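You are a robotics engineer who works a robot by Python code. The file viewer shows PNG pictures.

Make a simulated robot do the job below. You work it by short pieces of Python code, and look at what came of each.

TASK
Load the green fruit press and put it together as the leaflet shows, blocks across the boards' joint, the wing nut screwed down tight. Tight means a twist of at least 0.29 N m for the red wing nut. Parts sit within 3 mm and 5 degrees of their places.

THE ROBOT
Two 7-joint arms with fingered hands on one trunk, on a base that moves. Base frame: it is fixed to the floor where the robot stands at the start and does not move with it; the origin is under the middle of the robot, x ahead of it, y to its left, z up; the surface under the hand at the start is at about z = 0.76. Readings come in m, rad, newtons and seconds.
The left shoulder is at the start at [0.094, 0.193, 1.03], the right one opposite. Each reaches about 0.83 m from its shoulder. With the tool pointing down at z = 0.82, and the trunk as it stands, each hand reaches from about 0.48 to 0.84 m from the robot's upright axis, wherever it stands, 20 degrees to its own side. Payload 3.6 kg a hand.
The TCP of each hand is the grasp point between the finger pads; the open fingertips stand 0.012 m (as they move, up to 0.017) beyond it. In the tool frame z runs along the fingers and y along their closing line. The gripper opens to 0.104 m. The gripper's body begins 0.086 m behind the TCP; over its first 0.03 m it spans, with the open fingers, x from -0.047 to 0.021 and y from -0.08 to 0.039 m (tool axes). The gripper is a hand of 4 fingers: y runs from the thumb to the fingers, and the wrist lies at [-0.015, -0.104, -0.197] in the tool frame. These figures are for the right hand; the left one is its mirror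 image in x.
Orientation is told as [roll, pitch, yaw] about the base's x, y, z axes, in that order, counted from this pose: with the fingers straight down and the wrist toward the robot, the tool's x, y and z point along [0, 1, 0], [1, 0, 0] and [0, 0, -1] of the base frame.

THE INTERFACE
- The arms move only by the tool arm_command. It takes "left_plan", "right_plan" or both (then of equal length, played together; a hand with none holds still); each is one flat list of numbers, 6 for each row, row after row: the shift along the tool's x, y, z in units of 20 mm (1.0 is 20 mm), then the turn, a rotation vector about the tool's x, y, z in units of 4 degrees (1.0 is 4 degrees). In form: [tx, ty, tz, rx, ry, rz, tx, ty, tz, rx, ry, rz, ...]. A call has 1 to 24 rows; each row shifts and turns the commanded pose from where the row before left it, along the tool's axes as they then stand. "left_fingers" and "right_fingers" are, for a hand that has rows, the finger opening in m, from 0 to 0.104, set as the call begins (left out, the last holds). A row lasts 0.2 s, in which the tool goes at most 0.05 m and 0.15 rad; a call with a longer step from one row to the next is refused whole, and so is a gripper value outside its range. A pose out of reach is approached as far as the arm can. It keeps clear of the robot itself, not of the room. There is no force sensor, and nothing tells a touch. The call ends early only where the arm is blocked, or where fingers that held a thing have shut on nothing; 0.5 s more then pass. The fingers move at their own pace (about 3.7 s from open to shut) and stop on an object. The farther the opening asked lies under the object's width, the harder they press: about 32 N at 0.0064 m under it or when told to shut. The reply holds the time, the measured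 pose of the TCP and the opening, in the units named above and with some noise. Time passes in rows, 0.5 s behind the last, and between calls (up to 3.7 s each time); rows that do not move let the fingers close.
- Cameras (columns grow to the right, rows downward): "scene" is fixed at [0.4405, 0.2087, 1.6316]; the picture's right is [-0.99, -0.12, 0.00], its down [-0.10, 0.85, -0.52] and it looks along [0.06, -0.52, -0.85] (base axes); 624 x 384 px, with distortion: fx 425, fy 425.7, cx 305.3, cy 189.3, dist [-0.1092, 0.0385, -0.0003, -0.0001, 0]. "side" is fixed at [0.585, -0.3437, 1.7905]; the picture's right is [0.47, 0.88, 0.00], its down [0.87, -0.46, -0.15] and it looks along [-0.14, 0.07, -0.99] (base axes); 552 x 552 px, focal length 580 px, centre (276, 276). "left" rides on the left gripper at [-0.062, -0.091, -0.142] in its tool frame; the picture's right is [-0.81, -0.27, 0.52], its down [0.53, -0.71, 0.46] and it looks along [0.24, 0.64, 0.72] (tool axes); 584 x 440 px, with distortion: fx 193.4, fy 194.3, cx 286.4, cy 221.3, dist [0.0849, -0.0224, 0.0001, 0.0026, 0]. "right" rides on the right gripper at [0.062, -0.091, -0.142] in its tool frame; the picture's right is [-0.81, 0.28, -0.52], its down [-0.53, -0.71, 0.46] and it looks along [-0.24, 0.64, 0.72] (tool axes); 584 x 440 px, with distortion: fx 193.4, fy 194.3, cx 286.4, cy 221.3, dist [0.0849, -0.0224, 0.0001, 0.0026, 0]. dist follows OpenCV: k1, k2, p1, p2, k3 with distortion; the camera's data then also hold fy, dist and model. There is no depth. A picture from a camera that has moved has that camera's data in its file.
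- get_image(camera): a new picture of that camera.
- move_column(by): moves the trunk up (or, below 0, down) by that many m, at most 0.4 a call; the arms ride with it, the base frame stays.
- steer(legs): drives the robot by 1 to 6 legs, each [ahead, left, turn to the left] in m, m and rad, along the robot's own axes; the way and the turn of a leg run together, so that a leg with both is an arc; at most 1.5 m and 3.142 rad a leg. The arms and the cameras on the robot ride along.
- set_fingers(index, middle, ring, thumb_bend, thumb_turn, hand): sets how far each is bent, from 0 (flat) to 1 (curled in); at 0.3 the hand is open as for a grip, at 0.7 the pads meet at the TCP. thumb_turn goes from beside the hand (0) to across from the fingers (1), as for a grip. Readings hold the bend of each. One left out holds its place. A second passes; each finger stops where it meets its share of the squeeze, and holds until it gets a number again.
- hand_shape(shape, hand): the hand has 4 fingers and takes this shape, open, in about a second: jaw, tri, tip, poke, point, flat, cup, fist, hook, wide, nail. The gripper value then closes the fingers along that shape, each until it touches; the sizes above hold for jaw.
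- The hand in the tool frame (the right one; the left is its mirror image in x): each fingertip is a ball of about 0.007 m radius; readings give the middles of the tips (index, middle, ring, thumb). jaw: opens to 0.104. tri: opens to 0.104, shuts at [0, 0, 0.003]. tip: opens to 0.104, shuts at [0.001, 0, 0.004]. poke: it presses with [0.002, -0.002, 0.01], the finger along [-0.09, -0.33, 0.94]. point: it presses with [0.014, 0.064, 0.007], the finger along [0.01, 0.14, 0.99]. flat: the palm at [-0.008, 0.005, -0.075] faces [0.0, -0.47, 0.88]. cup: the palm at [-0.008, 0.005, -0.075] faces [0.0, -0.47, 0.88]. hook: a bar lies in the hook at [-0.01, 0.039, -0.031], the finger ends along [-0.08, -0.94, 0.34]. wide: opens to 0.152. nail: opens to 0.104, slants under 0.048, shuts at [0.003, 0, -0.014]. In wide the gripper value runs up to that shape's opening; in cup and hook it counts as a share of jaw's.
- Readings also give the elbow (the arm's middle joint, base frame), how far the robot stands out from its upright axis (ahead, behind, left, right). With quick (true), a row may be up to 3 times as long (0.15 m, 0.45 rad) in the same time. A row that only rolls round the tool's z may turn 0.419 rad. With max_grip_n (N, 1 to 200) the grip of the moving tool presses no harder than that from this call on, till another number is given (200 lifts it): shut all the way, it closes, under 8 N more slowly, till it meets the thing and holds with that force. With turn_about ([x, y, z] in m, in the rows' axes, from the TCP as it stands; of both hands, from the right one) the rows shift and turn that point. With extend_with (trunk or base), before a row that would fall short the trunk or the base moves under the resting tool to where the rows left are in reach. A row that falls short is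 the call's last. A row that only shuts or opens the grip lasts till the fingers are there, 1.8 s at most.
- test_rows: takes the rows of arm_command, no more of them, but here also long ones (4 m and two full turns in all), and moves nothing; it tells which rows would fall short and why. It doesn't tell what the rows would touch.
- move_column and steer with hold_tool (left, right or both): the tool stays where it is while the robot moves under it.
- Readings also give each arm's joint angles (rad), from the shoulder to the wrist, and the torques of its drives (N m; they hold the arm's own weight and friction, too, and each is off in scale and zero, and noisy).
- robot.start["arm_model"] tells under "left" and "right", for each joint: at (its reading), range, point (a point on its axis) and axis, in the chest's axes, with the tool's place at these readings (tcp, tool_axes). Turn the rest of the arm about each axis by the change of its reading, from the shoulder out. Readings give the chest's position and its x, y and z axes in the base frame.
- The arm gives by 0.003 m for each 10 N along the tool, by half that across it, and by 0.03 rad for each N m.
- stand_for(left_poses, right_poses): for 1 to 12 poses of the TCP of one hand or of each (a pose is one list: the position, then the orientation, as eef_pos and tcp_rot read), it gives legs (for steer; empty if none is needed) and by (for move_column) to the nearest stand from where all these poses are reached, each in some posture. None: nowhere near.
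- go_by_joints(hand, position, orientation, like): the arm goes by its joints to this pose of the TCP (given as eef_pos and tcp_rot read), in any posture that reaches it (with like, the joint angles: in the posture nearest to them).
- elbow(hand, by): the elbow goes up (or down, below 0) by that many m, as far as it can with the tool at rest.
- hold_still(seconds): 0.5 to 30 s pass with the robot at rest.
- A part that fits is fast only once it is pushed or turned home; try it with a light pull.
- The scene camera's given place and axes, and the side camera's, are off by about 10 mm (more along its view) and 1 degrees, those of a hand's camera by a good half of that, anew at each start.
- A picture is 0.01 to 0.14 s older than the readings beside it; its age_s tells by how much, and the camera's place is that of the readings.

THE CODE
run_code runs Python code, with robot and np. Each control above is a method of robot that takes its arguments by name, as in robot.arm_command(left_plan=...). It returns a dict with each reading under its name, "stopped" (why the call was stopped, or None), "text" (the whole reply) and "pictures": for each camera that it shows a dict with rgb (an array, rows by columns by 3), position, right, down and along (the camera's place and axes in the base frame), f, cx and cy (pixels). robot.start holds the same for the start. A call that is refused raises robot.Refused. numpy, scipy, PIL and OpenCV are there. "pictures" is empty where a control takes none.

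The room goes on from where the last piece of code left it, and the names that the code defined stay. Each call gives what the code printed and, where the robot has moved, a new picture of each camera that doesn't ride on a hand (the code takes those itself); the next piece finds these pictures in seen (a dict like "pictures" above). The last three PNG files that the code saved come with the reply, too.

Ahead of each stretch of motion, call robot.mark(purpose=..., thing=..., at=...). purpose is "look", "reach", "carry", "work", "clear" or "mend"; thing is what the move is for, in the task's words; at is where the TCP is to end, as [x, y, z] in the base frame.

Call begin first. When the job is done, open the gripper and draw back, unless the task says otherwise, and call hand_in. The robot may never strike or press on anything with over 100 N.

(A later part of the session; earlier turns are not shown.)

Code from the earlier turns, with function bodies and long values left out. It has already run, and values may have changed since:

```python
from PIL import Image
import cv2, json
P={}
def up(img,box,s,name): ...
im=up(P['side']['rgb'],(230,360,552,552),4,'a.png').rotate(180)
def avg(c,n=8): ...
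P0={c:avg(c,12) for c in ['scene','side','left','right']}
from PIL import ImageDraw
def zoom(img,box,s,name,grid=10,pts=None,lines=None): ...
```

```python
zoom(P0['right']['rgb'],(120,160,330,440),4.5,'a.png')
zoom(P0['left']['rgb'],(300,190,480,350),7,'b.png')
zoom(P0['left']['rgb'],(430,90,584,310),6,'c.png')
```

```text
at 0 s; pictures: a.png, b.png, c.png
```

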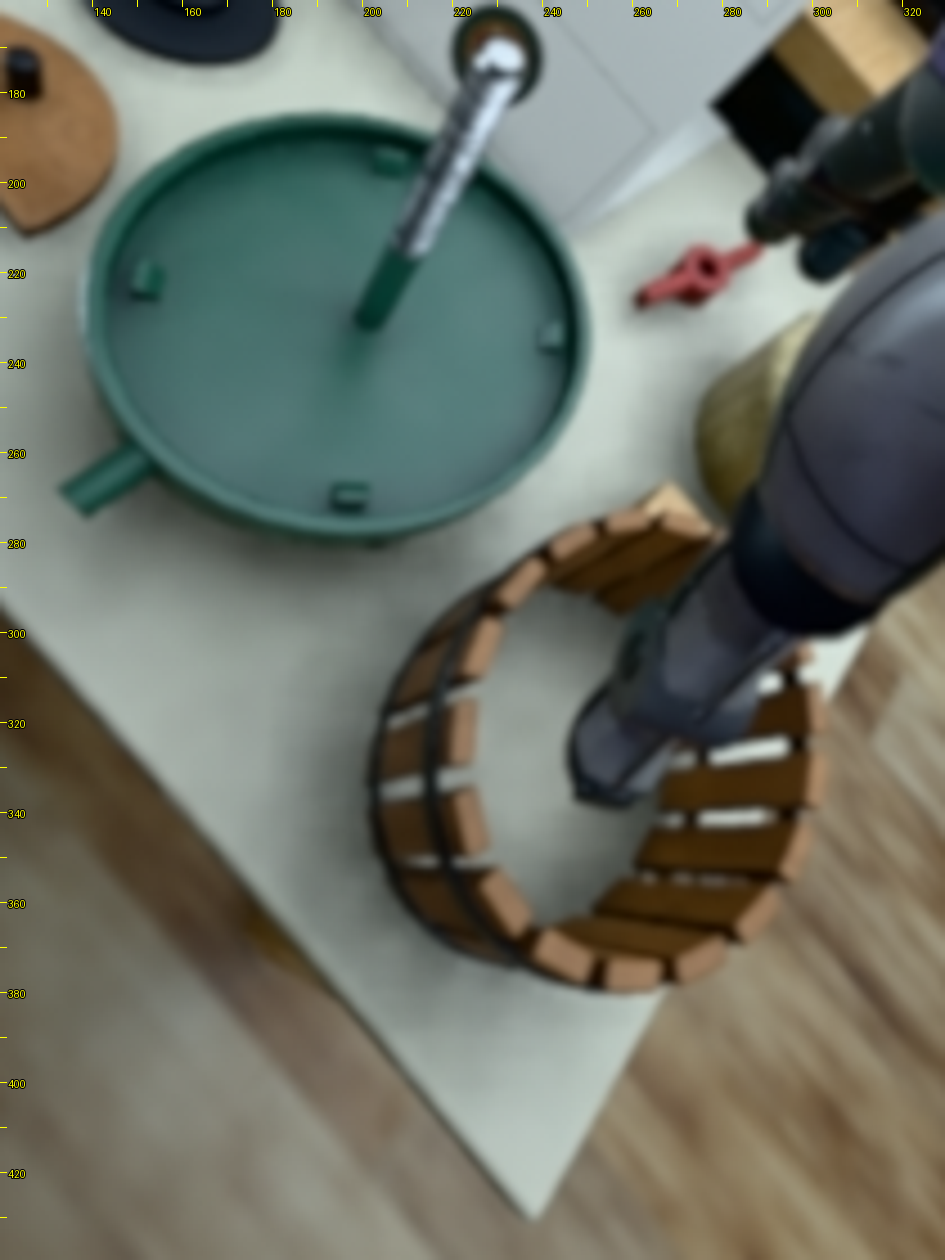

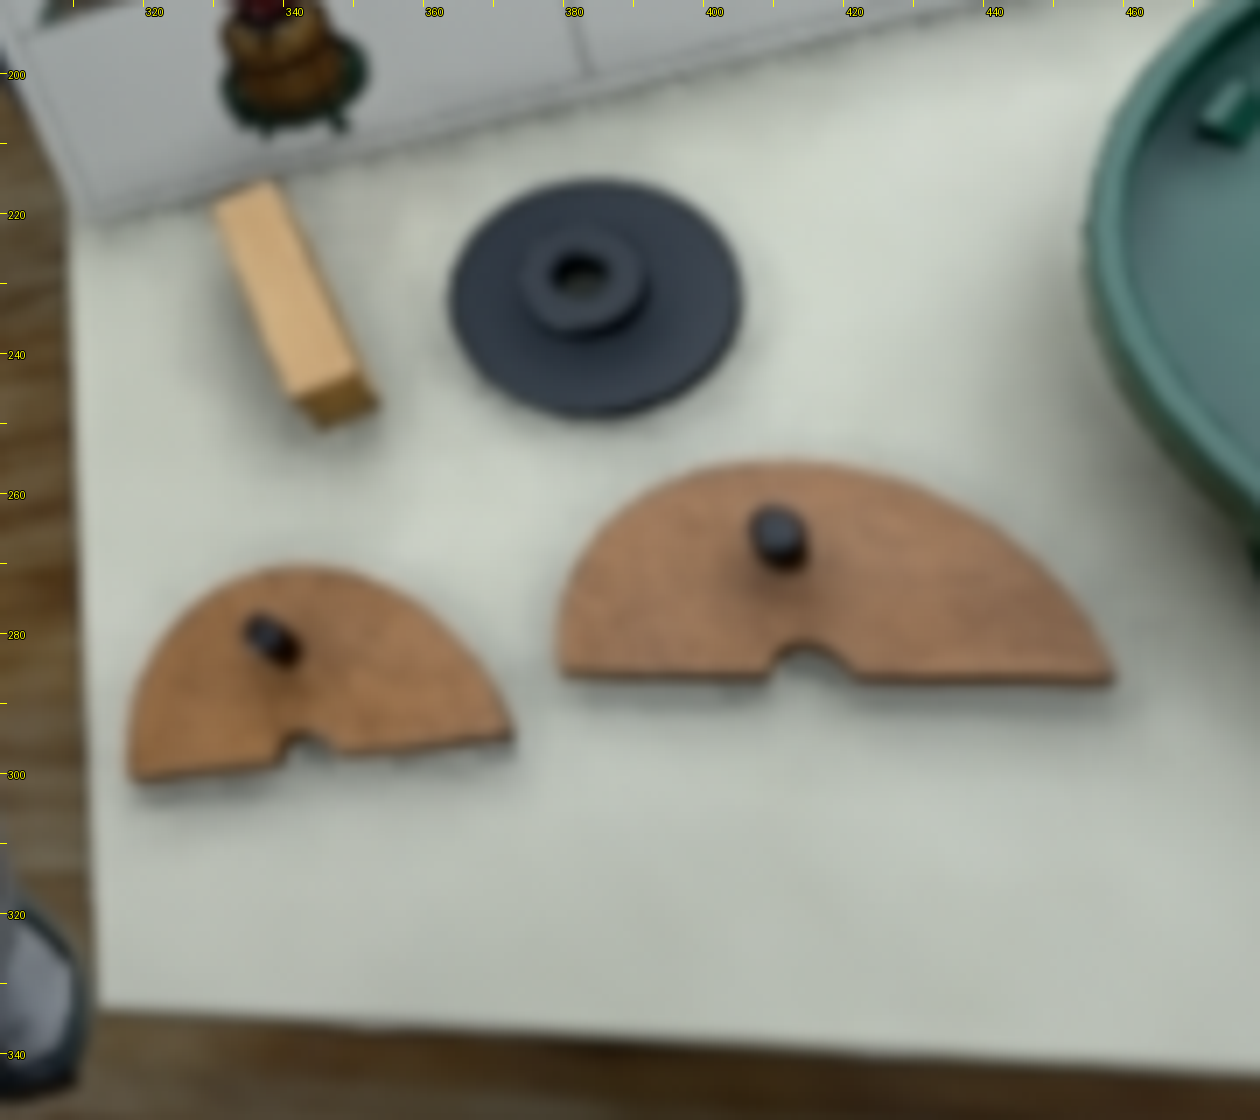

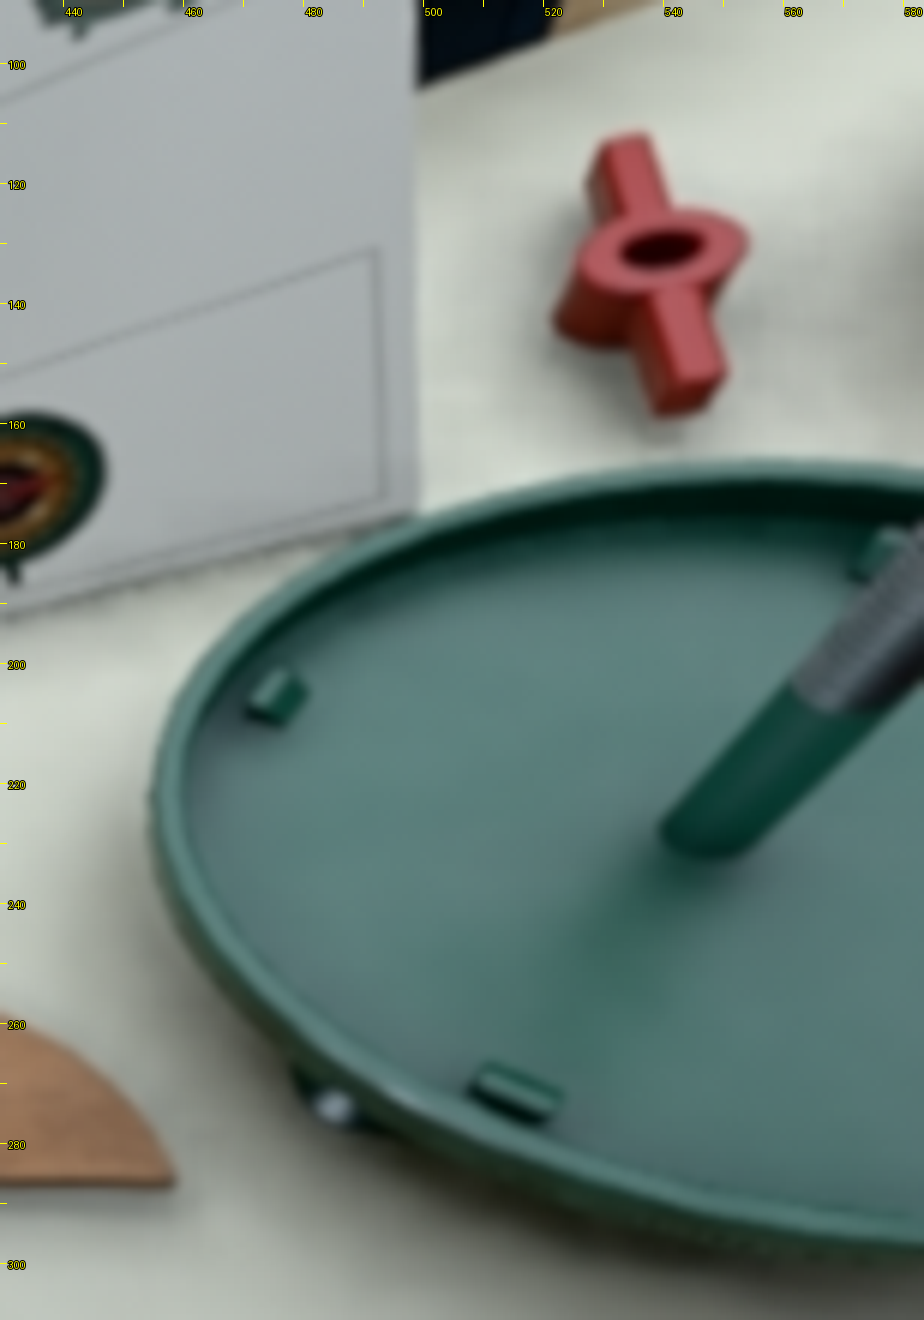

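```python
from scipy.spatial.transform import Rotation as Rot
from scipy.optimize import least_squares
np.set_printoptions(precision=4,suppress=True,linewidth=160)
R0=np.array([[0,1,0],[1,0,0],[0,0,-1.]]).T
def rpy2R(r): return Rot.from_euler('xyz',r).as_matrix()@R0
def R2rpy(R): return Rot.from_matrix(R@R0.T).as_euler('xyz')
CAL={c:np.zeros(6) for c in ['scene','side','left','right']}
def camRT(p,cal=None):
    cal=CAL[p['name']] if cal is None else cal
    R=np.array([p['right'],p['down'],p['along']]).T
    u,s,vt=np.linalg.svd(R); R=u@vt
    return R@Rot.from_rotvec(cal[3:]).as_matrix(), np.array(p['position'])+R@cal[:3]
def proj(p,X,cal=None):
    R,t=camRT(p,cal); Y=(np.atleast_2d(X)-t)@R
    x=Y[:,0]/Y[:,2]; y=Y[:,1]/Y[:,2]
    if 'dist' in p:
        k1,k2,p1,p2,k3=p['dist']; r2=x*x+y*y; k=1+k1*r2+k2*r2**2+k3*r2**3
        x,y=x*k+2*p1*x*y+p2*(r2+2*x*x), y*k+p1*(r2+2*y*y)+2*p2*x*y
    return np.c_[p['f']*x+p['cx'],p.get('fy',p['f'])*y+p['cy']]
def ray(p,uv):
    R,t=camRT(p)
    xd=(uv[0]-p['cx'])/p['f']; yd=(uv[1]-p['cy'])/p.get('fy',p['f']); x,y=xd,yd
    if 'dist' in p:
        k1,k2,p1,p2,k3=p['dist']
        for i in range(50):
            r2=x*x+y*y; k=1+k1*r2+k2*r2**2
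            x,y=(xd-2*p1*x*y-p2*(r2+2*x*x))/k,(yd-p1*(r2+2*y*y)-2*p2*x*y)/k
    d=R@np.array([x,y,1]); return t,d/np.linalg.norm(d)
def onz(p,uv,z):
    t,d=ray(p,uv); return t+d*(z-t[2])/d[2]
def tri(obs):
    A=np.zeros((3,3));b=np.zeros(3)
    for p,uv in obs:
        t,d=ray(p,uv); M=np.eye(3)-np.outer(d,d); A+=M;b+=M@t
    return np.linalg.solve(A,b)
def zoom(img,box,s,name,grid=10,pts=None,lines=None,gamma=1):
    if isinstance(img,dict): img=img['rgb']
    if gamma!=1: img=(255*(img/255.)**gamma).astype(np.uint8)
    im=Image.fromarray(img).crop(box); im=im.resize((int(round(im.width*s)),int(round(im.height*s))),Image.BICUBIC)
    d=ImageDraw.Draw(im)
    if pts is not None:
        for p in pts:
            X=(p[0]-box[0])*s;Y=(p[1]-box[1])*s
            d.ellipse([X-1.5,Y-1.5,X+1.5,Y+1.5],fill=(255,0,255))
    if lines is not None:
        for l in lines:
            d.line([((p[0]-box[0])*s,(p[1]-box[1])*s) for p in l],fill=(0,255,255))
    if name: im.save(name)
    return im
V={}
for c in P0: P0[c]['name']=c; V[c+'0']=P0[c]
OBS=[]
def add(view,o,s,d,sig=0.4):
    for k,v in d.items(): OBS.append((view,k,np.array(o)+np.array(v)/s,sig))
add('side0',(280,190),5.5,dict(tNL=(977,72),A1=(135,436),A2=(538,409),Ak=(353,516),B1=(580,352),B2=(967,271),Bk=(820,400),pl=(499,816),L1=(732,687),L2=(805,660),L3=(923,929),L4=(849,959),L1b=(706,701)))
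add('side0',(40,220),4.5,dict(tNR=(63,158),sp=(859,368),g1=(715,292),g2=(1031,243),g3=(1080,561),g4=(757,612),nut=(746,1015),pulp=(359,969),R4=(259,709),R2=(491,609),lf=(925,824)))
add('scene0',(220,50),6.5,dict(pulp=(463,212),sp=(619,441),nut=(236,500),R4=(720,326),R2=(681,489),tNR=(1266,462),lf=(276,716),g4=(528,620),tFR=(250,99)))
add('side0',(0,0),1,dict(tFR=(76.5,545.5)),0.8)
add('scene0',(170,210),7,dict(L4=(175,392),L1=(453,456),L2=(427,533),L3=(147,465),L2b=(446,574),L1b=(469,500),A1=(1028,187),A2=(813,519),Ak=(826,260),B1=(838,594),B2=(651,999),Bk=(633,718),tNL=(838,1190)))
add('right0',(0,80),6.5,dict(B2=(83,149),B1=(437,488),Bk=(375,222),A2=(551,516),A1=(819,850),Ak=(812,602),L2=(750,245),L3=(962,175),L4=(1029,224),L1=(820,295),L1b=(828,376),pl=(1049,482)),0.6)
add('right0',(120,160),4.5,dict(sp=(501,57),nut=(706,266),tNR=(534,1221),g2=(147,278),g3=(390,160),g4=(552,336),g1=(349,495)),0.6)
add('left0',(300,190),7,dict(L3=(213,205),L4=(270,180),L1=(357,371),L2=(293,399),L2b=(325,431),L1b=(381,404),pl=(580,275),A2=(562,670),A1=(1115,676),Ak=(776,529),B2=(131,776),B1=(513,733),Bk=(263,632),tNL=(98,1006)),0.6)
add('left0',(430,90),6,dict(nut=(662,248),g3=(277,697),g2=(516,1090),lf=(420,513)),0.8)
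PT={}
def BA(verbose=True):
    global CAL
    names=sorted({o[1] for o in OBS}); names=[n for n in names if sum(o[1]==n for o in OBS)>1]
    cams=list(CAL)
    X0=[tri([(V[o[0]],o[2]) for o in OBS if o[1]==n]) for n in names]
    byv={}
    for o in OBS:
        if o[1] in names: byv.setdefault(o[0],[]).append(o)
    def res(x,det=False):
        cal={c:x[6*i:6*i+6] for i,c in enumerate(cams)}; X=x[24:].reshape(-1,3); r=[]
        for v,L in byv.items():
            e=proj(V[v],X[[names.index(o[1]) for o in L]],cal[V[v]['name']])-np.array([o[2] for o in L])
            if det:
                print(v,'rms',np.sqrt((e**2).mean()).round(2),[(o[1],ee.round(1)) for o,ee in zip(L,e) if np.linalg.norm(ee)>2*o[3]])
            r.append((e/np.array([o[3] for o in L])[:,None]).ravel())
        for c in cams:
            k=1 if c in('scene','side') else .55
            r.append(cal[c]/(k*np.array([.007,.007,.012,.012,.012,.012])))
        zs=np.array([X[names.index(n),2] for n in ['tNL','tNR','tFR','L1b','L2b']]); r.append((zs-zs.mean())/.001)
        return np.concatenate(r)
    s=least_squares(res,np.r_[np.concatenate([CAL[c] for c in cams]),np.ravel(X0)],loss='soft_l1',f_scale=2,x_scale=0.01)
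    for i,c in enumerate(cams): CAL[c]=s.x[6*i:6*i+6]
    for n,X in zip(names,s.x[24:].reshape(-1,3)): PT[n]=X
    if verbose:
        res(s.x,True); print(CAL)
        sd=np.sqrt(np.diag(np.linalg.inv(s.jac.T@s.jac)))[24:].reshape(-1,3)
        for n,e in zip(names,sd): print(n,PT[n],e)
BA()
```

```text
side0 rms 0.14 []
scene0 rms 0.15 []
right0 rms 0.32 []
left0 rms 0.26 []
{'scene': array([-0.0017,  0.0024, -0.0057,  0.0115,  0.0073,  0.0111]), 'side': array([ 0.0037, -0.002 ,  0.0112,  0.0036,  0.0104,  0.0082]), 'left': array([ 0.0007,  0.0004,  0.0003, -0.0082, -0.0005, -0.006 ]), 'right': array([ 0.0025,  0.0003, -0.0013, -0.0025,  0.0029, -0.    ])}
A1 [ 0.4595 -0.2042  0.7742] [0.004  0.0032 0.0075]
A2 [ 0.5134 -0.0868  0.7747] [0.0043 0.0036 0.0075]
Ak [ 0.5173 -0.1601  0.8008] [0.0043 0.0032 0.0071]
B1 [ 0.5035 -0.0649  0.7733] [0.0043 0.0037 0.0075]
B2 [0.5401 0.058  0.7763] [0.0046 0.0047 0.0076]
Bk [ 0.5542 -0.0133  0.8017] [0.0046 0.004  0.0072]
L1 [ 0.6191 -0.0845  0.8033] [0.0051 0.0036 0.0072]
L1b [ 0.6202 -0.0841  0.7654] [0.0052 0.0037 0.0077]
L2 [ 0.6225 -0.0603  0.8023] [0.0051 0.0038 0.0072]
L2b [ 0.6227 -0.0608  0.7648] [0.0053 0.0039 0.0078]
L3 [ 0.7094 -0.0707  0.8041] [0.0059 0.0038 0.0072]
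L4 [ 0.7069 -0.0949  0.8029] [0.0059 0.0037 0.0072]
R2 [ 0.4672 -0.5063  0.8026] [0.0042 0.0049 0.0075]
R4 [ 0.4588 -0.5982  0.8003] [0.0043 0.006  0.0077]
g1 [ 0.4042 -0.3786  0.8184] [0.0038 0.0037 0.0072]
g2 [ 0.4442 -0.2662  0.8227] [0.0039 0.0032 0.0069]
g3 [ 0.5565 -0.3064  0.8244] [0.0045 0.0034 0.007 ]
g4 [ 0.5169 -0.4188  0.8237] [0.0043 0.0041 0.0069]
lf [ 0.6139 -0.4038  0.7692] [0.0051 0.0042 0.0077]
nut [ 0.6425 -0.4917  0.7922] [0.0054 0.0049 0.0074]
pl [ 0.6195 -0.1637  0.7855] [0.0051 0.0034 0.0075]
pulp [ 0.5619 -0.5896  0.8621] [0.0048 0.0058 0.0069]
sp [ 0.4804 -0.3435  1.0102] [0.0037 0.0032 0.0049]
tFR [ 0.6842 -0.7554  0.7647] [0.0063 0.0082 0.0078]
tNL [0.4834 0.1009 0.7646] [0.0044 0.0051 0.0078]
tNR [ 0.2245 -0.5823  0.7645] [0.0045 0.0059 0.0078]
at 0 s; pictures: none, as the robot has not moved
```

```python
def circ(c,r,z=None,n=60):
    a=np.linspace(0,2*np.pi,n); z=c[2] if z is None else z
    return np.c_[c[0]+r*np.cos(a),c[1]+r*np.sin(a),np.full(n,z)]
def fitcirc(obs,x0,fixz=None,fixr=None):
    def res(x):
        z=x[2] if fixz is None else fixz; r=x[3] if fixr is None else fixr
        return [np.linalg.norm(onz(p,uv,z)[:2]-x[:2])-r for p,uv in obs]+[1e-3*(x[2]-z),1e-3*(x[3]-r)]
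    s=least_squares(res,x0,x_scale=.01,xtol=1e-14,ftol=1e-14,gtol=1e-14); return s.x,np.std(s.fun)
def ob(view,o,s,L): return [(V[view],np.array(o)+np.array(v)/s) for v in L]
# basket top (stave middles)
o=ob('side0',(40,220),4.5,[(97,248),(73,313),(73,385),(97,452),(143,505),(207,540),(279,550),(351,534),(415,494),(461,434),(487,366)])+ob('scene0',(220,50),6.5,[(963,203),(902,210),(846,232),(805,266),(785,312),(787,360),(810,408),(854,450),(917,477),(1028,212),(1085,238),(1131,276),(1160,322),(1166,372)])+ob('right0',(120,160),4.5,[(628,521),(571,541),(521,585),(483,650),(463,732),(469,822),(505,900),(563,955),(632,974),(700,958)])
print('basket top',fitcirc(o,[.38,-.53,.9,.07]))
o=ob('side0',(40,220),4.5,[(900,151),(617,420),(1171,420),(890,704),(700,232),(1092,622),(697,622),(1092,232)])+ob('scene0',(220,50),6.5,[(322,780),(560,564),(400,632),(800,618)])+ob('right0',(120,160),4.5,[(320,118),(94,300),(586,340),(345,528)])+ob('left0',(430,90),6,[(168,800),(760,468),(900,1227)])
print('tray rim',fitcirc(o,[.48,-.34,.83,.1]))
o=ob('side0',(280,190),5.5,[(346,820),(638,820),(492,675),(492,964)])+ob('scene0',(170,210),7,[(370,265),(657,265),(513,394)])+ob('left0',(300,190),7,[(448,295),(744,298),(595,178),(595,417)])+ob('right0',(0,80),6.5,[(1000,413),(1186,535),(1080,610),(897,482)])
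print('plate',fitcirc(o,[.62,-.16,.77,.04]))
o=ob('side0',(280,190),5.5,[(439,817),(560,817),(499,756),(499,877)])
print('boss',fitcirc(o,[.62,-.16,.77,.02],fixz=.7855))
o=ob('side0',(280,190),5.5,[(470,817),(528,817),(499,787),(499,846)])
print('hole',fitcirc(o,[.62,-.16,.77,.02],fixz=.7855))
o=ob('side0',(40,220),4.5,[(186,975),(360,1153),(235,1098),(235,840)])
print('pulp',fitcirc(o,[.56,-.59,.86,.06],fixz=.858))
for uv in ob('scene0',(220,50),6.5,[(307,250),(621,240),(463,116)]): print(np.linalg.norm(onz(*uv,.858)[:2]-PT['pulp'][:2]))
for uv in ob('scene0',(220,50),6.5,[(463,486)])+ob('side0',(40,220),4.5,[(588,920)]): print(np.linalg.norm(onz(*uv,.766)[:2]-PT['pulp'][:2]))
for uv in ob('side0',(40,220),4.5,[(305,969),(413,969),(333,965),(399,965)]): print('ph',(onz(*uv,.858)[:2]-PT['pulp'][:2]))
for uv in ob('side0',(40,220),4.5,[(765,863),(731,1168),(698,1015),(794,1015),(722,1015),(771,1015),(717,1160),(745,1163)]): print('nut',(onz(*uv,.792)[:2]-PT['nut'][:2]))
for uv in ob('side0',(40,220),4.5,[(835,368),(884,368)]): print('sp',(onz(*uv,1.008)[:2]-PT['sp'][:2]))
# leaflet
def rect(p,q,W=1500,H=1050):
    M=cv2.getPerspectiveTransform(np.float32(q)-.5,np.float32([[0,0],[W,0],[W,H],[0,H]])); return cv2.warpPerspective(p['rgb'],M,(W,H),flags=cv2.INTER_CUBIC)
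q=np.array([(5,748),(640,60),(957,494),(513,1145)])/4.5+50
Image.fromarray(rect(P0['scene'],q)).save('a.png')
print('leaflet TR',tri([(V['scene0'],q[1]),(V['side0'],(552-1206/4,552-46/4))]))
print('leaflet TL',tri([(V['scene0'],q[0]),(V['left0'],(269.5,125.5))]))
print('leaflet BL',onz(V['scene0'],q[3],.767))
st=robot.start
def tips(st,h): return np.array(st[h+'_eef_pos'])+np.array(st[h+'_fingertips'])@rpy2R(st[h+'_tcp_rot']).T
T=np.r_[tips(st,'left'),tips(st,'right')]
ims=[zoom(P0['scene'],(330,20,430,90),6,None,pts=proj(P0['scene'],T)),zoom(P0['side'],(410,110,530,230),4,None,pts=proj(P0['side'],T)),zoom(P0['right'],(230,190,330,350),4,None,pts=proj(P0['right'],T)),zoom(P0['left'],(220,190,330,350),4,None,pts=proj(P0['left'],T))]
def mont(ims,name,cols=2):
    w=max(i.width for i in ims);h=max(i.height for i in ims);rows=(len(ims)+cols-1)//cols
    M=Image.new('RGB',(w*cols,h*rows))
    for k,i in enumerate(ims): M.paste(i,(k%cols*w,k//cols*h))
    M.save(name)
mont(ims,'b.png')
```

```text
basket top (array([ 0.3617, -0.5148,  0.8898,  0.0712]), np.float64(0.00048215161200857104))
tray rim (array([ 0.4805, -0.3429,  0.8328,  0.1008]), np.float64(0.0005718002634155197))
plate (array([ 0.6198, -0.1637,  0.7701,  0.0456]), np.float64(0.0004882987310983267))
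boss (array([ 0.6197, -0.1638,  0.7855,  0.0188]), np.float64(4.287617206256767e-05))
hole (array([ 0.6197, -0.164 ,  0.7855,  0.0091]), np.float64(4.206290692708489e-05))
pulp (array([ 0.5613, -0.5859,  0.858 ,  0.0631]), np.float64(2.2488435001323247e-05))
0.06364736429661191
0.06343256307102704
0.06034056705436511
0.059421470207276963
0.06165276494517187
ph [-0.0089 -0.0173]
ph [0.0086 0.015 ]
ph [-0.0056 -0.0084]
ph [0.0052 0.0114]
nut [-0.0451  0.0309]
nut [ 0.0449 -0.0296]
nut [-0.0086 -0.0156]
nut [0.0082 0.0153]
nut [-0.0044 -0.0079]
nut [0.0042 0.0079]
nut [ 0.04   -0.0328]
nut [ 0.0458 -0.0243]
sp [-0.0036 -0.0062]
sp [0.0033 0.0066]
leaflet TR [ 0.7548 -0.4595  1.0241]
leaflet TL [ 0.9027 -0.0703  1.0269]
leaflet BL [ 0.7634 -0.016   0.767 ]
at 0 s; pictures: a.png, b.png
```

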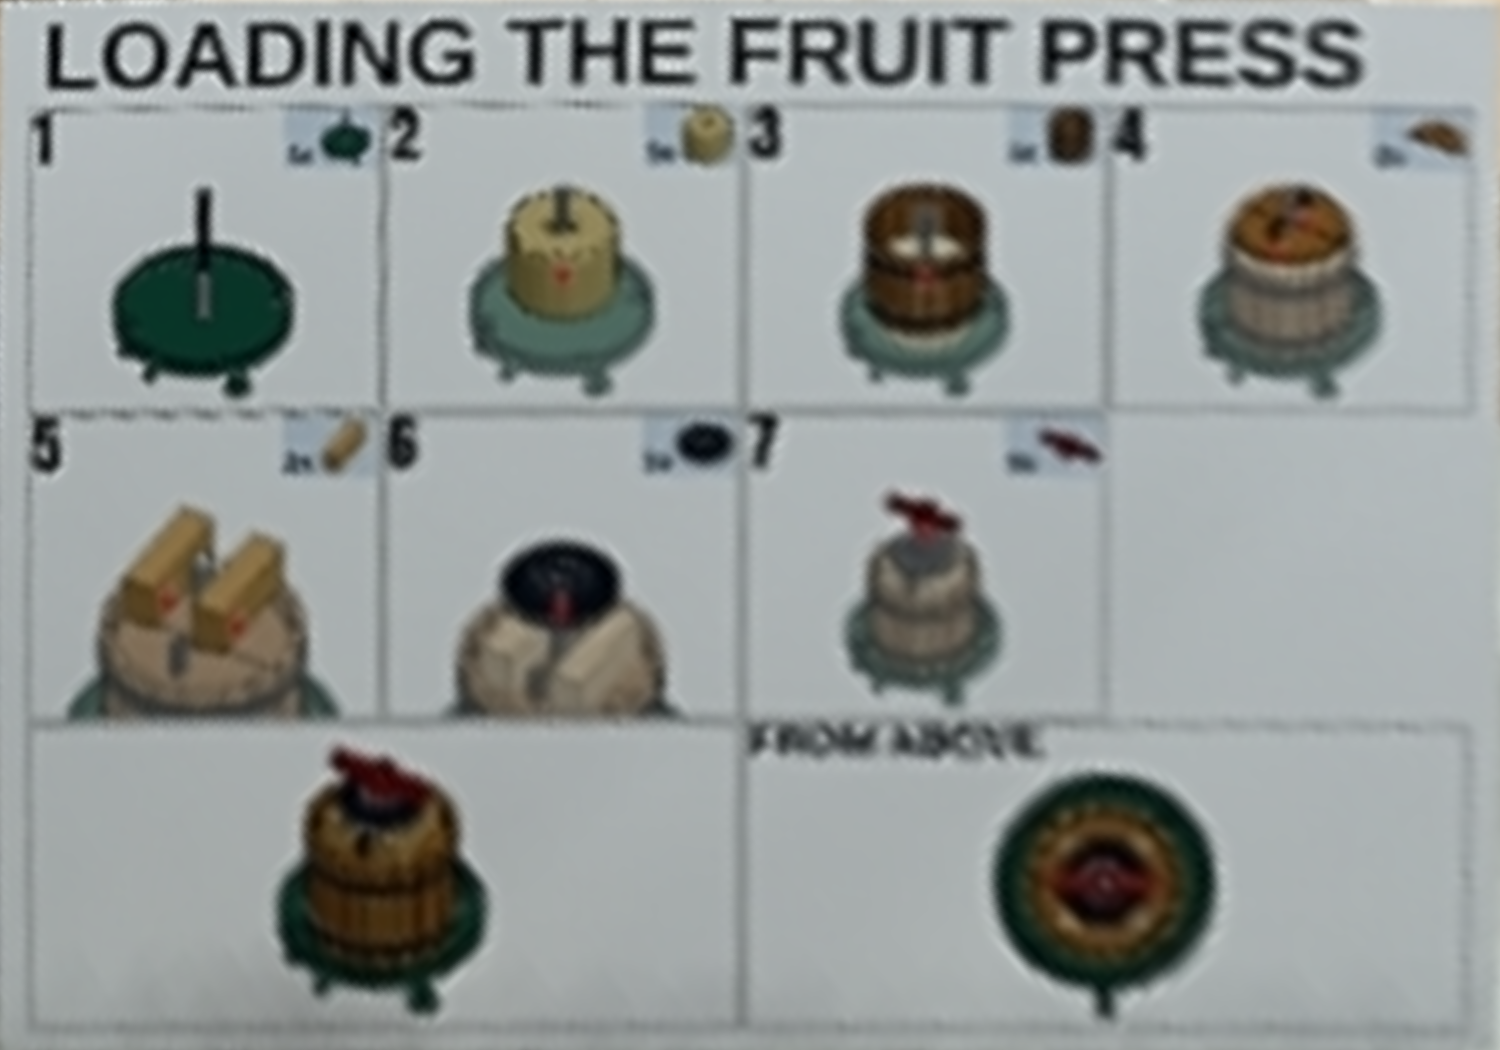

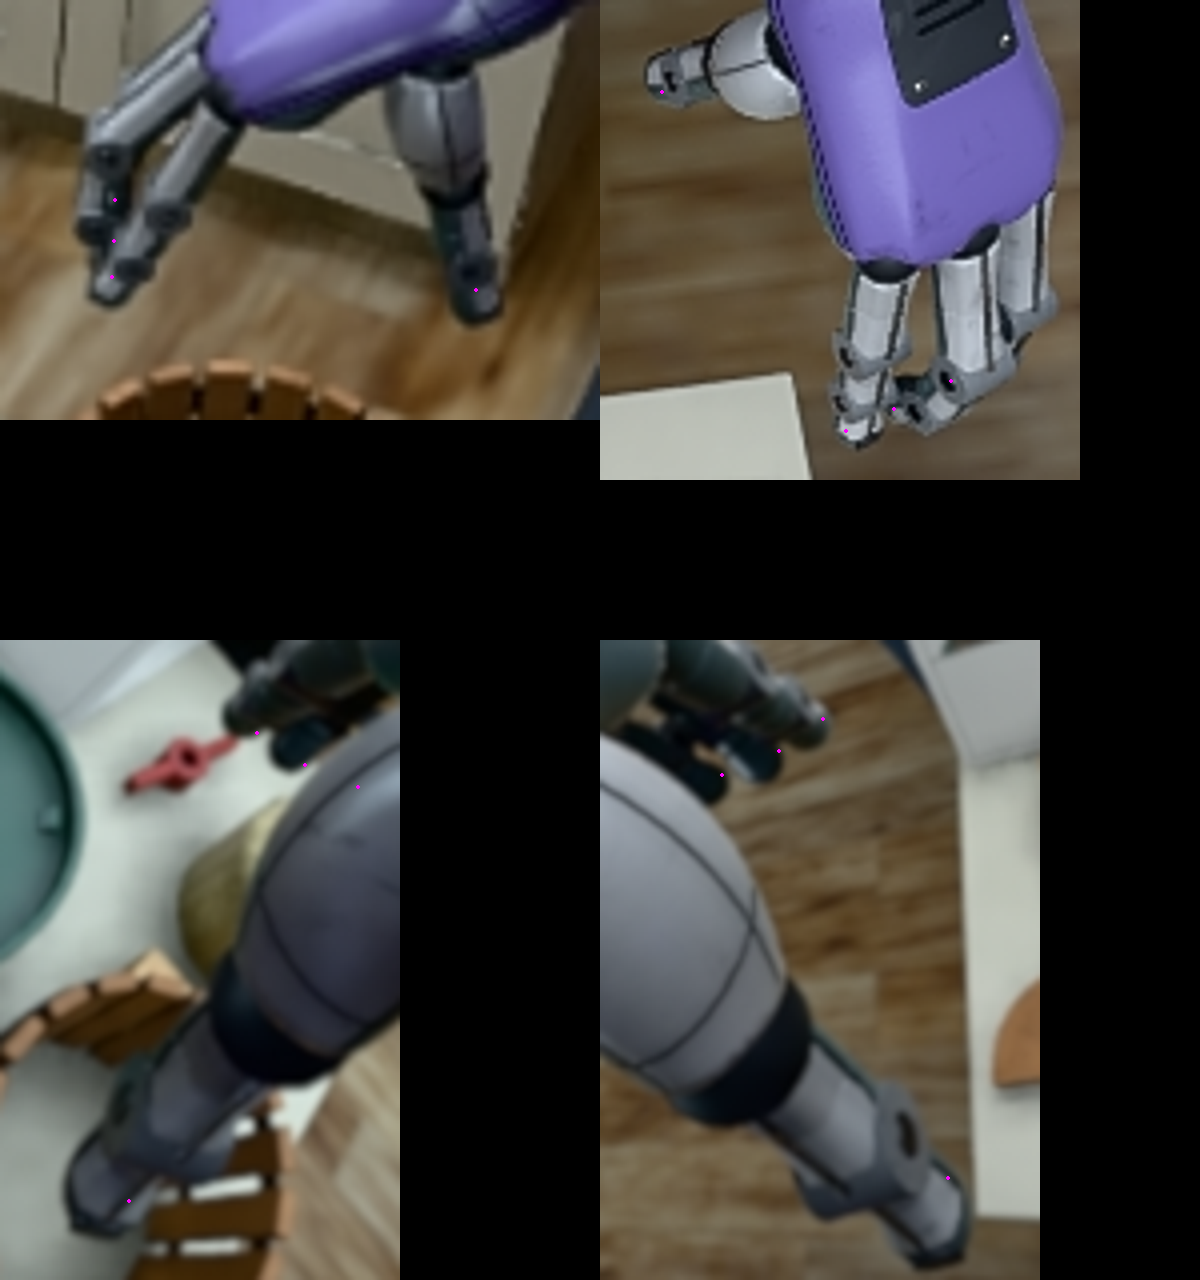

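```python
AM=robot.start['arm_model']
def fk(h,q,full=False):
    m=AM[h]; R=np.eye(3); t=np.zeros(3); pts=[];axs=[]
    for i in range(7):
        a=np.array(m['axis'][i]);p=np.array(m['point'][i])
        pts.append(R@p+t);axs.append(R@a)
        th=q[i]-m['at'][i]; K=np.array([[0,-a[2],a[1]],[a[2],0,-a[0]],[-a[1],a[0],0]])/np.linalg.norm(a)
        Ri=np.eye(3)+np.sin(th)*K+(1-np.cos(th))*K@K
        t=t+R@(p-Ri@p); R=R@Ri
    P=R@np.array(m['tcp'])+t; Rt=R@np.array(m['tool_axes']).T
    return (P,Rt,np.array(pts),np.array(axs)) if full else (P,Rt)
def Rz(d): return Rot.from_euler('z',d,degrees=True).as_matrix()
def ori(yaw,tilt=0,pitch=0):
    return Rz(yaw)@R0@Rot.from_euler('x',pitch,degrees=True).as_matrix()@Rot.from_euler('y',tilt,degrees=True).as_matrix()
def pose(p,R): return [float(x) for x in list(p)+list(R2rpy(R))]
S=np.array([.4804,-.3433,0])
Z=np.array([0,0,1.])
print(ori(0,35).T@Z)
for nm,kw in dict(
 pulp=dict(right_poses=[pose([.562,-.589,.84],ori(0,35)),pose(S+1.1*Z,ori(0,35)),pose(S+.89*Z,ori(0,35))]),
 nut=dict(right_poses=[pose([.6425,-.4917,.78],ori(30)),pose(S+1.03*Z,ori(30)),pose(S+1.03*Z,ori(-60))]),
 board=dict(left_poses=[pose([.554,-.013,.79],ori(60)),pose(S+1.03*Z,ori(-110)),pose(S+.94*Z,ori(-110))]),
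 basket=dict(left_poses=[pose([.387,-.448,.87],ori(-110)),pose([.505,-.277,1.13],ori(-110))],right_poses=[pose([.337,-.581,.87],ori(70)),pose([.455,-.41,1.13],ori(70))]),
 ).items():
    r=robot.stand_for(**kw); print(nm,r)
for h in ['left','right']:
    P,R,pts,axs=fk(h,st[h+'_joint angles'],True)
    print((pts-P)@R, axs[-1]@R)
```

```text
[ 0.5736  0.     -0.8192]
pulp {'stopped': None, 'text': 'legs: [[0.075, -0.15, 0.0]]\nby: 0.0', 'legs': [[0.075, -0.15, 0.0]], 'by': 0.0, 'pictures': {}}
nut {'stopped': None, 'text': 'legs: [[0.075, -0.075, 0.0]]\nby: 0.0', 'legs': [[0.075, -0.075, 0.0]], 'by': 0.0, 'pictures': {}}
board {'stopped': None, 'text': 'legs: [[0.15, -0.15, 0.0]]\nby: 0.0', 'legs': [[0.15, -0.15, 0.0]], 'by': 0.0, 'pictures': {}}
basket {'stopped': None, 'text': 'legs: [[0.15, -0.15, 0.0]]\nby: 0.0', 'legs': [[0.15, -0.15, 0.0]], 'by': 0.0, 'pictures': {}}
[[ 0.1654 -0.3885  0.0913]
 [ 0.2334 -0.3885  0.0914]
 [ 0.2499 -0.3043  0.054 ]
 [ 0.2628 -0.1093 -0.0477]
 [ 0.1865 -0.0899 -0.1037]
 [ 0.015  -0.1044 -0.1973]
 [ 0.015  -0.0714 -0.1534]] [ 0.     -0.6018 -0.7986]
[[ 0.3116 -0.2714  0.0435]
 [ 0.2436 -0.2714  0.0435]
 [ 0.1502 -0.272   0.0505]
 [-0.0694 -0.2574  0.0424]
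 [-0.071  -0.2048 -0.0387]
 [-0.015  -0.1044 -0.1972]
 [-0.015  -0.0714 -0.1533]] [-0.      0.6018  0.7986]
at 0 s; pictures: scene, side
```

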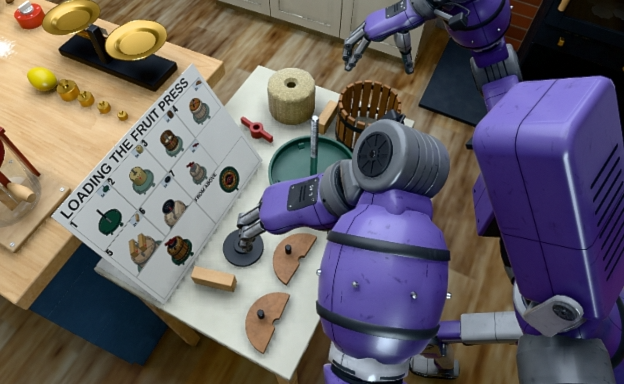

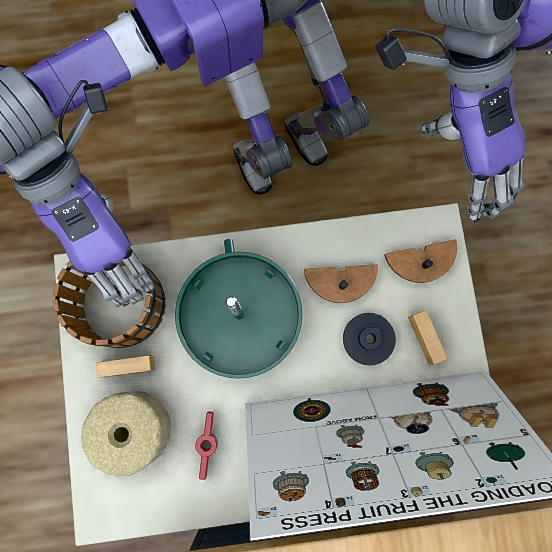

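```python
import time
def ik(h,P,R,q0,it=60,margin=0.05):
    lo,hi=np.array(AM[h]['range']).T; lo=lo+margin;hi=hi-margin
    q=np.clip(np.array(q0,float),lo,hi)
    for k in range(it):
        p,r,pts,axs=fk(h,q,True)
        E=R@r.T; w=Rot.from_matrix(E).as_rotvec()
        e=np.r_[P-p,.2*w]; n=np.linalg.norm(e)
        if n<5e-4: return q,n
        J=np.r_[np.cross(axs,p-pts).T,.2*axs.T]
        for rep in range(2):
            dq=J.T@np.linalg.solve(J@J.T+(1e-4+.02*n)*np.eye(6),e)
            bad=((q<=lo)&(dq<0))|((q>=hi)&(dq>0))
            if not bad.any(): break
            J[:,bad]=0
        dq*=min(1,.5/max(1e-9,abs(dq).max()))
        if abs(dq).max()<2e-4: break
        q=np.clip(q+dq,lo,hi)
    return q,n
HD=-20.
U=Rz(HD)@[1,0,0]; W=Rz(HD)@[0,1,0]
def chest(d,lat,hd,z,pitch,fx):
    b=S-d*U+lat*W; return b+Rz(hd)@[fx,0,z], Rz(hd)@Rot.from_euler('y',pitch,degrees=True).as_matrix()
rng=np.random.default_rng(0)
def reach(h,C,P,R,q0=None,n=3):
    Pc=C[1].T@(np.array(P)-C[0]);Rc=C[1].T@R
    lo,hi=np.array(AM[h]['range']).T
    sg=np.array([1,1,1,1,1,1,1])
    for k in range(n+1):
        q,e=ik(h,Pc,Rc,q0 if (k==0 and q0 is not None) else rng.uniform(lo,hi),it=30)
        if e<1e-3: return q
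    return None
keys=[('left','Bk',[.554,-.013,.79]),('left','Ak',[.517,-.16,.79]),('left','blkL',[.664,-.078,.785]),('left','S.94',S+.94*Z),('left','S1.03',S+1.03*Z),('left','bask',[.387,-.448,.87]),('left','baskH',[.505,-.277,1.13]),
('right','nut',[.6425,-.4917,.78]),('right','blkR',[.455,-.55,.785]),('right','S.94',S+.94*Z),('right','S1.03',S+1.03*Z),('right','bask',[.337,-.581,.87]),('right','baskH',[.455,-.41,1.13])]
yaws=list(range(-140,141,20))
t0=time.time()
for stand in [(.48,0,-20,1.04,36,.08),(.45,0,-20,1.2,25,.06)]:
    C=chest(*stand); print(stand,yaws)
    for h,nm,p in keys:
        q=None;s=''
        for y in yaws:
            qq=reach(h,C,p,ori(HD+y),q); s+=('#' if qq is not None else '.')+(' ' if y in(-20,0) else ''); q=qq if qq is not None else q
        print(f'{h:6}{nm:6}',s)
print(time.time()-t0)
```

```text
(0.48, 0, -20, 1.04, 36, 0.08) [-140, -120, -100, -80, -60, -40, -20, 0, 20, 40, 60, 80, 100, 120, 140]
left  Bk     ####### # #######
left  Ak     .###### # ####..#
left  blkL   ####### # #######
left  S.94   ####.#. # #####..
left  S1.03  ####### # ##.....
left  bask   ####### # ###....
left  baskH  ..##### # #......
right nut    ...#### # ####...
right blkR   ####### # #######
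right S.94   .###### # #######
right S1.03  ......# # #######
right bask   #.###.. . #.#####
right baskH  ......# # ######.
(0.45, 0, -20, 1.2, 25, 0.06) [-140, -120, -100, -80, -60, -40, -20, 0, 20, 40, 60, 80, 100, 120, 140]
left  Bk     ####### # .######
left  Ak     ####### # #######
left  blkL   .###### # #######
left  S.94   ####### # #######
left  S1.03  .###### # #####.#
left  bask   .###### # ###....
left  baskH  ####### # #######
right nut    ....### # ###....
right blkR   ..##### # #######
right S.94   ####### # #######
right S1.03  ####### # #####.#
right bask   ####### # #######
right baskH  .###### # ###.###
3.6298604011535645
at 0 s; pictures: none, as the robot has not moved
```

```python
robot.mark(purpose='reach',thing='fruit pulp',at=[0.562,-0.589,0.85])
st=robot.move_column(by=0.16)
print(st['text'])
for uv in [(262,192),(316,163)]: print(onz(V['side0'],uv,0.02))
```

```text
t: 2.5
left_eef_pos: [0.4826, -0.0416, 1.2799]
left_tcp_rot: [-0.001, 0.005, 0.001]
left_width: 0.1039
left_shape: jaw
left_bend: [0.3, 0.3, 0.3, 0.3, 0.97]
left_fingertips: [[-0.006, 0.0581, 0.003], [0.0104, 0.0589, 0.0041], [0.0281, 0.06, 0.0005], [-0.0001, -0.0581, 0.0025]]
left_joint angles: [2.419, 0.143, -1.058, 1.491, 1.248, -2.007, 1.21]
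left_joint torques: [11.36, 2.04, 6.09, -0.94, -0.49, 0.33, -0.21]
left_elbow: [0.3509, 0.2128, 1.3157]
right_eef_pos: [0.3682, -0.4363, 1.2323]
right_tcp_rot: [0.0, 0.004, 0.0]
right_width: 0.1039
right_shape: jaw
right_bend: [0.3, 0.3, 0.3, 0.3, 0.97]
right_fingertips: [[0.0059, 0.0587, 0.0039], [-0.0113, 0.0587, 0.0038], [-0.0274, 0.0595, 0.0001], [-0.0001, -0.0591, 0.0021]]
right_joint angles: [0.86, 1.571, 0.501, 1.857, 1.644, -1.815, 0.295]
right_joint torques: [5.43, 13.46, 6.47, -2.26, -0.06, 0.89, -0.02]
right_elbow: [0.0823, -0.5068, 1.2058]
trunk travel left (down, up): [-0.418, 0.118]
robot x, y, heading: [-0.0009, -0.0017, 0.001]
stands out: [0.559, 0.26, 0.282, 0.564]
chest position: [0.0487, 0.0, 1.1941]
chest axes: [[0.8934, 0.0, -0.4493], [0.0, 1.0, 0.0], [0.4493, 0.0, 0.8934]]
[ 0.087 -0.102  0.02 ]
[0.0841 0.0941 0.02  ]
at 3 s; pictures: scene, side
```

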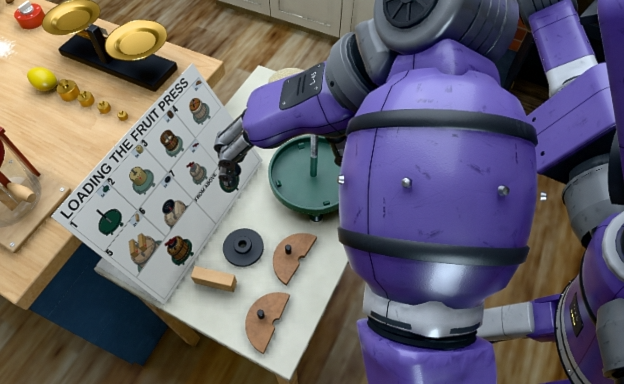

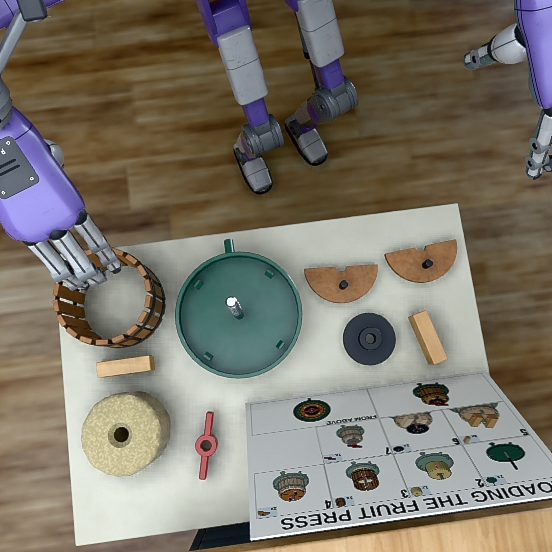

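```python
def snap(tag,cams=('scene','side','left','right'),n=6):
    for c in cams:
        p=avg(c,n); p['name']=c; p['st']=st; V[c+str(tag)]=p
snap(1)
b=S-.42*U-.02*W
x,y,th=st['robot x, y, heading']; dth=np.radians(HD)-th
leg=Rz(-np.degrees(th+dth/2))@(b-[x,y,0])/np.sinc(dth/2/np.pi)
print(b,leg)
st=robot.steer(legs=[[float(leg[0]),float(leg[1]),float(dth)]])
print(st['text'])
snap(2)
zoom(V['left2'],(0,0,584,440),2,'l.png');zoom(V['right2'],(0,0,584,440),2,'r.png')
```

```text
[ 0.0789 -0.2184  0.    ] [ 0.1167 -0.2007  0.    ]
t: 5.2
left_eef_pos: [0.5198, -0.4193, 1.2806]
left_tcp_rot: [0.0, 0.004, -0.344]
left_width: 0.1039
left_shape: jaw
left_bend: [0.3, 0.3, 0.3, 0.3, 0.97]
left_fingertips: [[-0.006, 0.0581, 0.003], [0.0104, 0.0589, 0.0041], [0.0281, 0.06, 0.0005], [-0.0001, -0.0581, 0.0025]]
left_joint angles: [2.423, 0.141, -1.056, 1.489, 1.248, -2.007, 1.21]
left_joint torques: [10.97, 1.81, 6.04, -0.85, -0.43, 0.26, -0.15]
left_elbow: [0.4799, -0.1363, 1.3185]
right_eef_pos: [0.2748, -0.7503, 1.2328]
right_tcp_rot: [-0.001, 0.003, -0.347]
right_width: 0.1039
right_shape: jaw
right_bend: [0.3, 0.3, 0.3, 0.3, 0.97]
right_fingertips: [[0.0059, 0.0587, 0.0039], [-0.0113, 0.0587, 0.0038], [-0.0274, 0.0595, 0.0001], [-0.0001, -0.0591, 0.0021]]
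right_joint angles: [0.86, 1.574, 0.503, 1.855, 1.646, -1.813, 0.295]
right_joint torques: [4.83, 13.4, 5.62, -2.03, -0.13, 0.7, -0.07]
right_elbow: [-0.0112, -0.7198, 1.2131]
trunk travel left (down, up): [-0.418, 0.118]
robot x, y, heading: [0.0777, -0.2148, -0.348]
stands out: [0.559, 0.26, 0.282, 0.564]
chest position: [0.1249, -0.2332, 1.1946]
chest axes: [[0.8404, -0.303, -0.4494], [0.3393, 0.9407, 0.0004], [0.4226, -0.1528, 0.8934]]
at 5 s; pictures: scene, side, l.png, r.png
```

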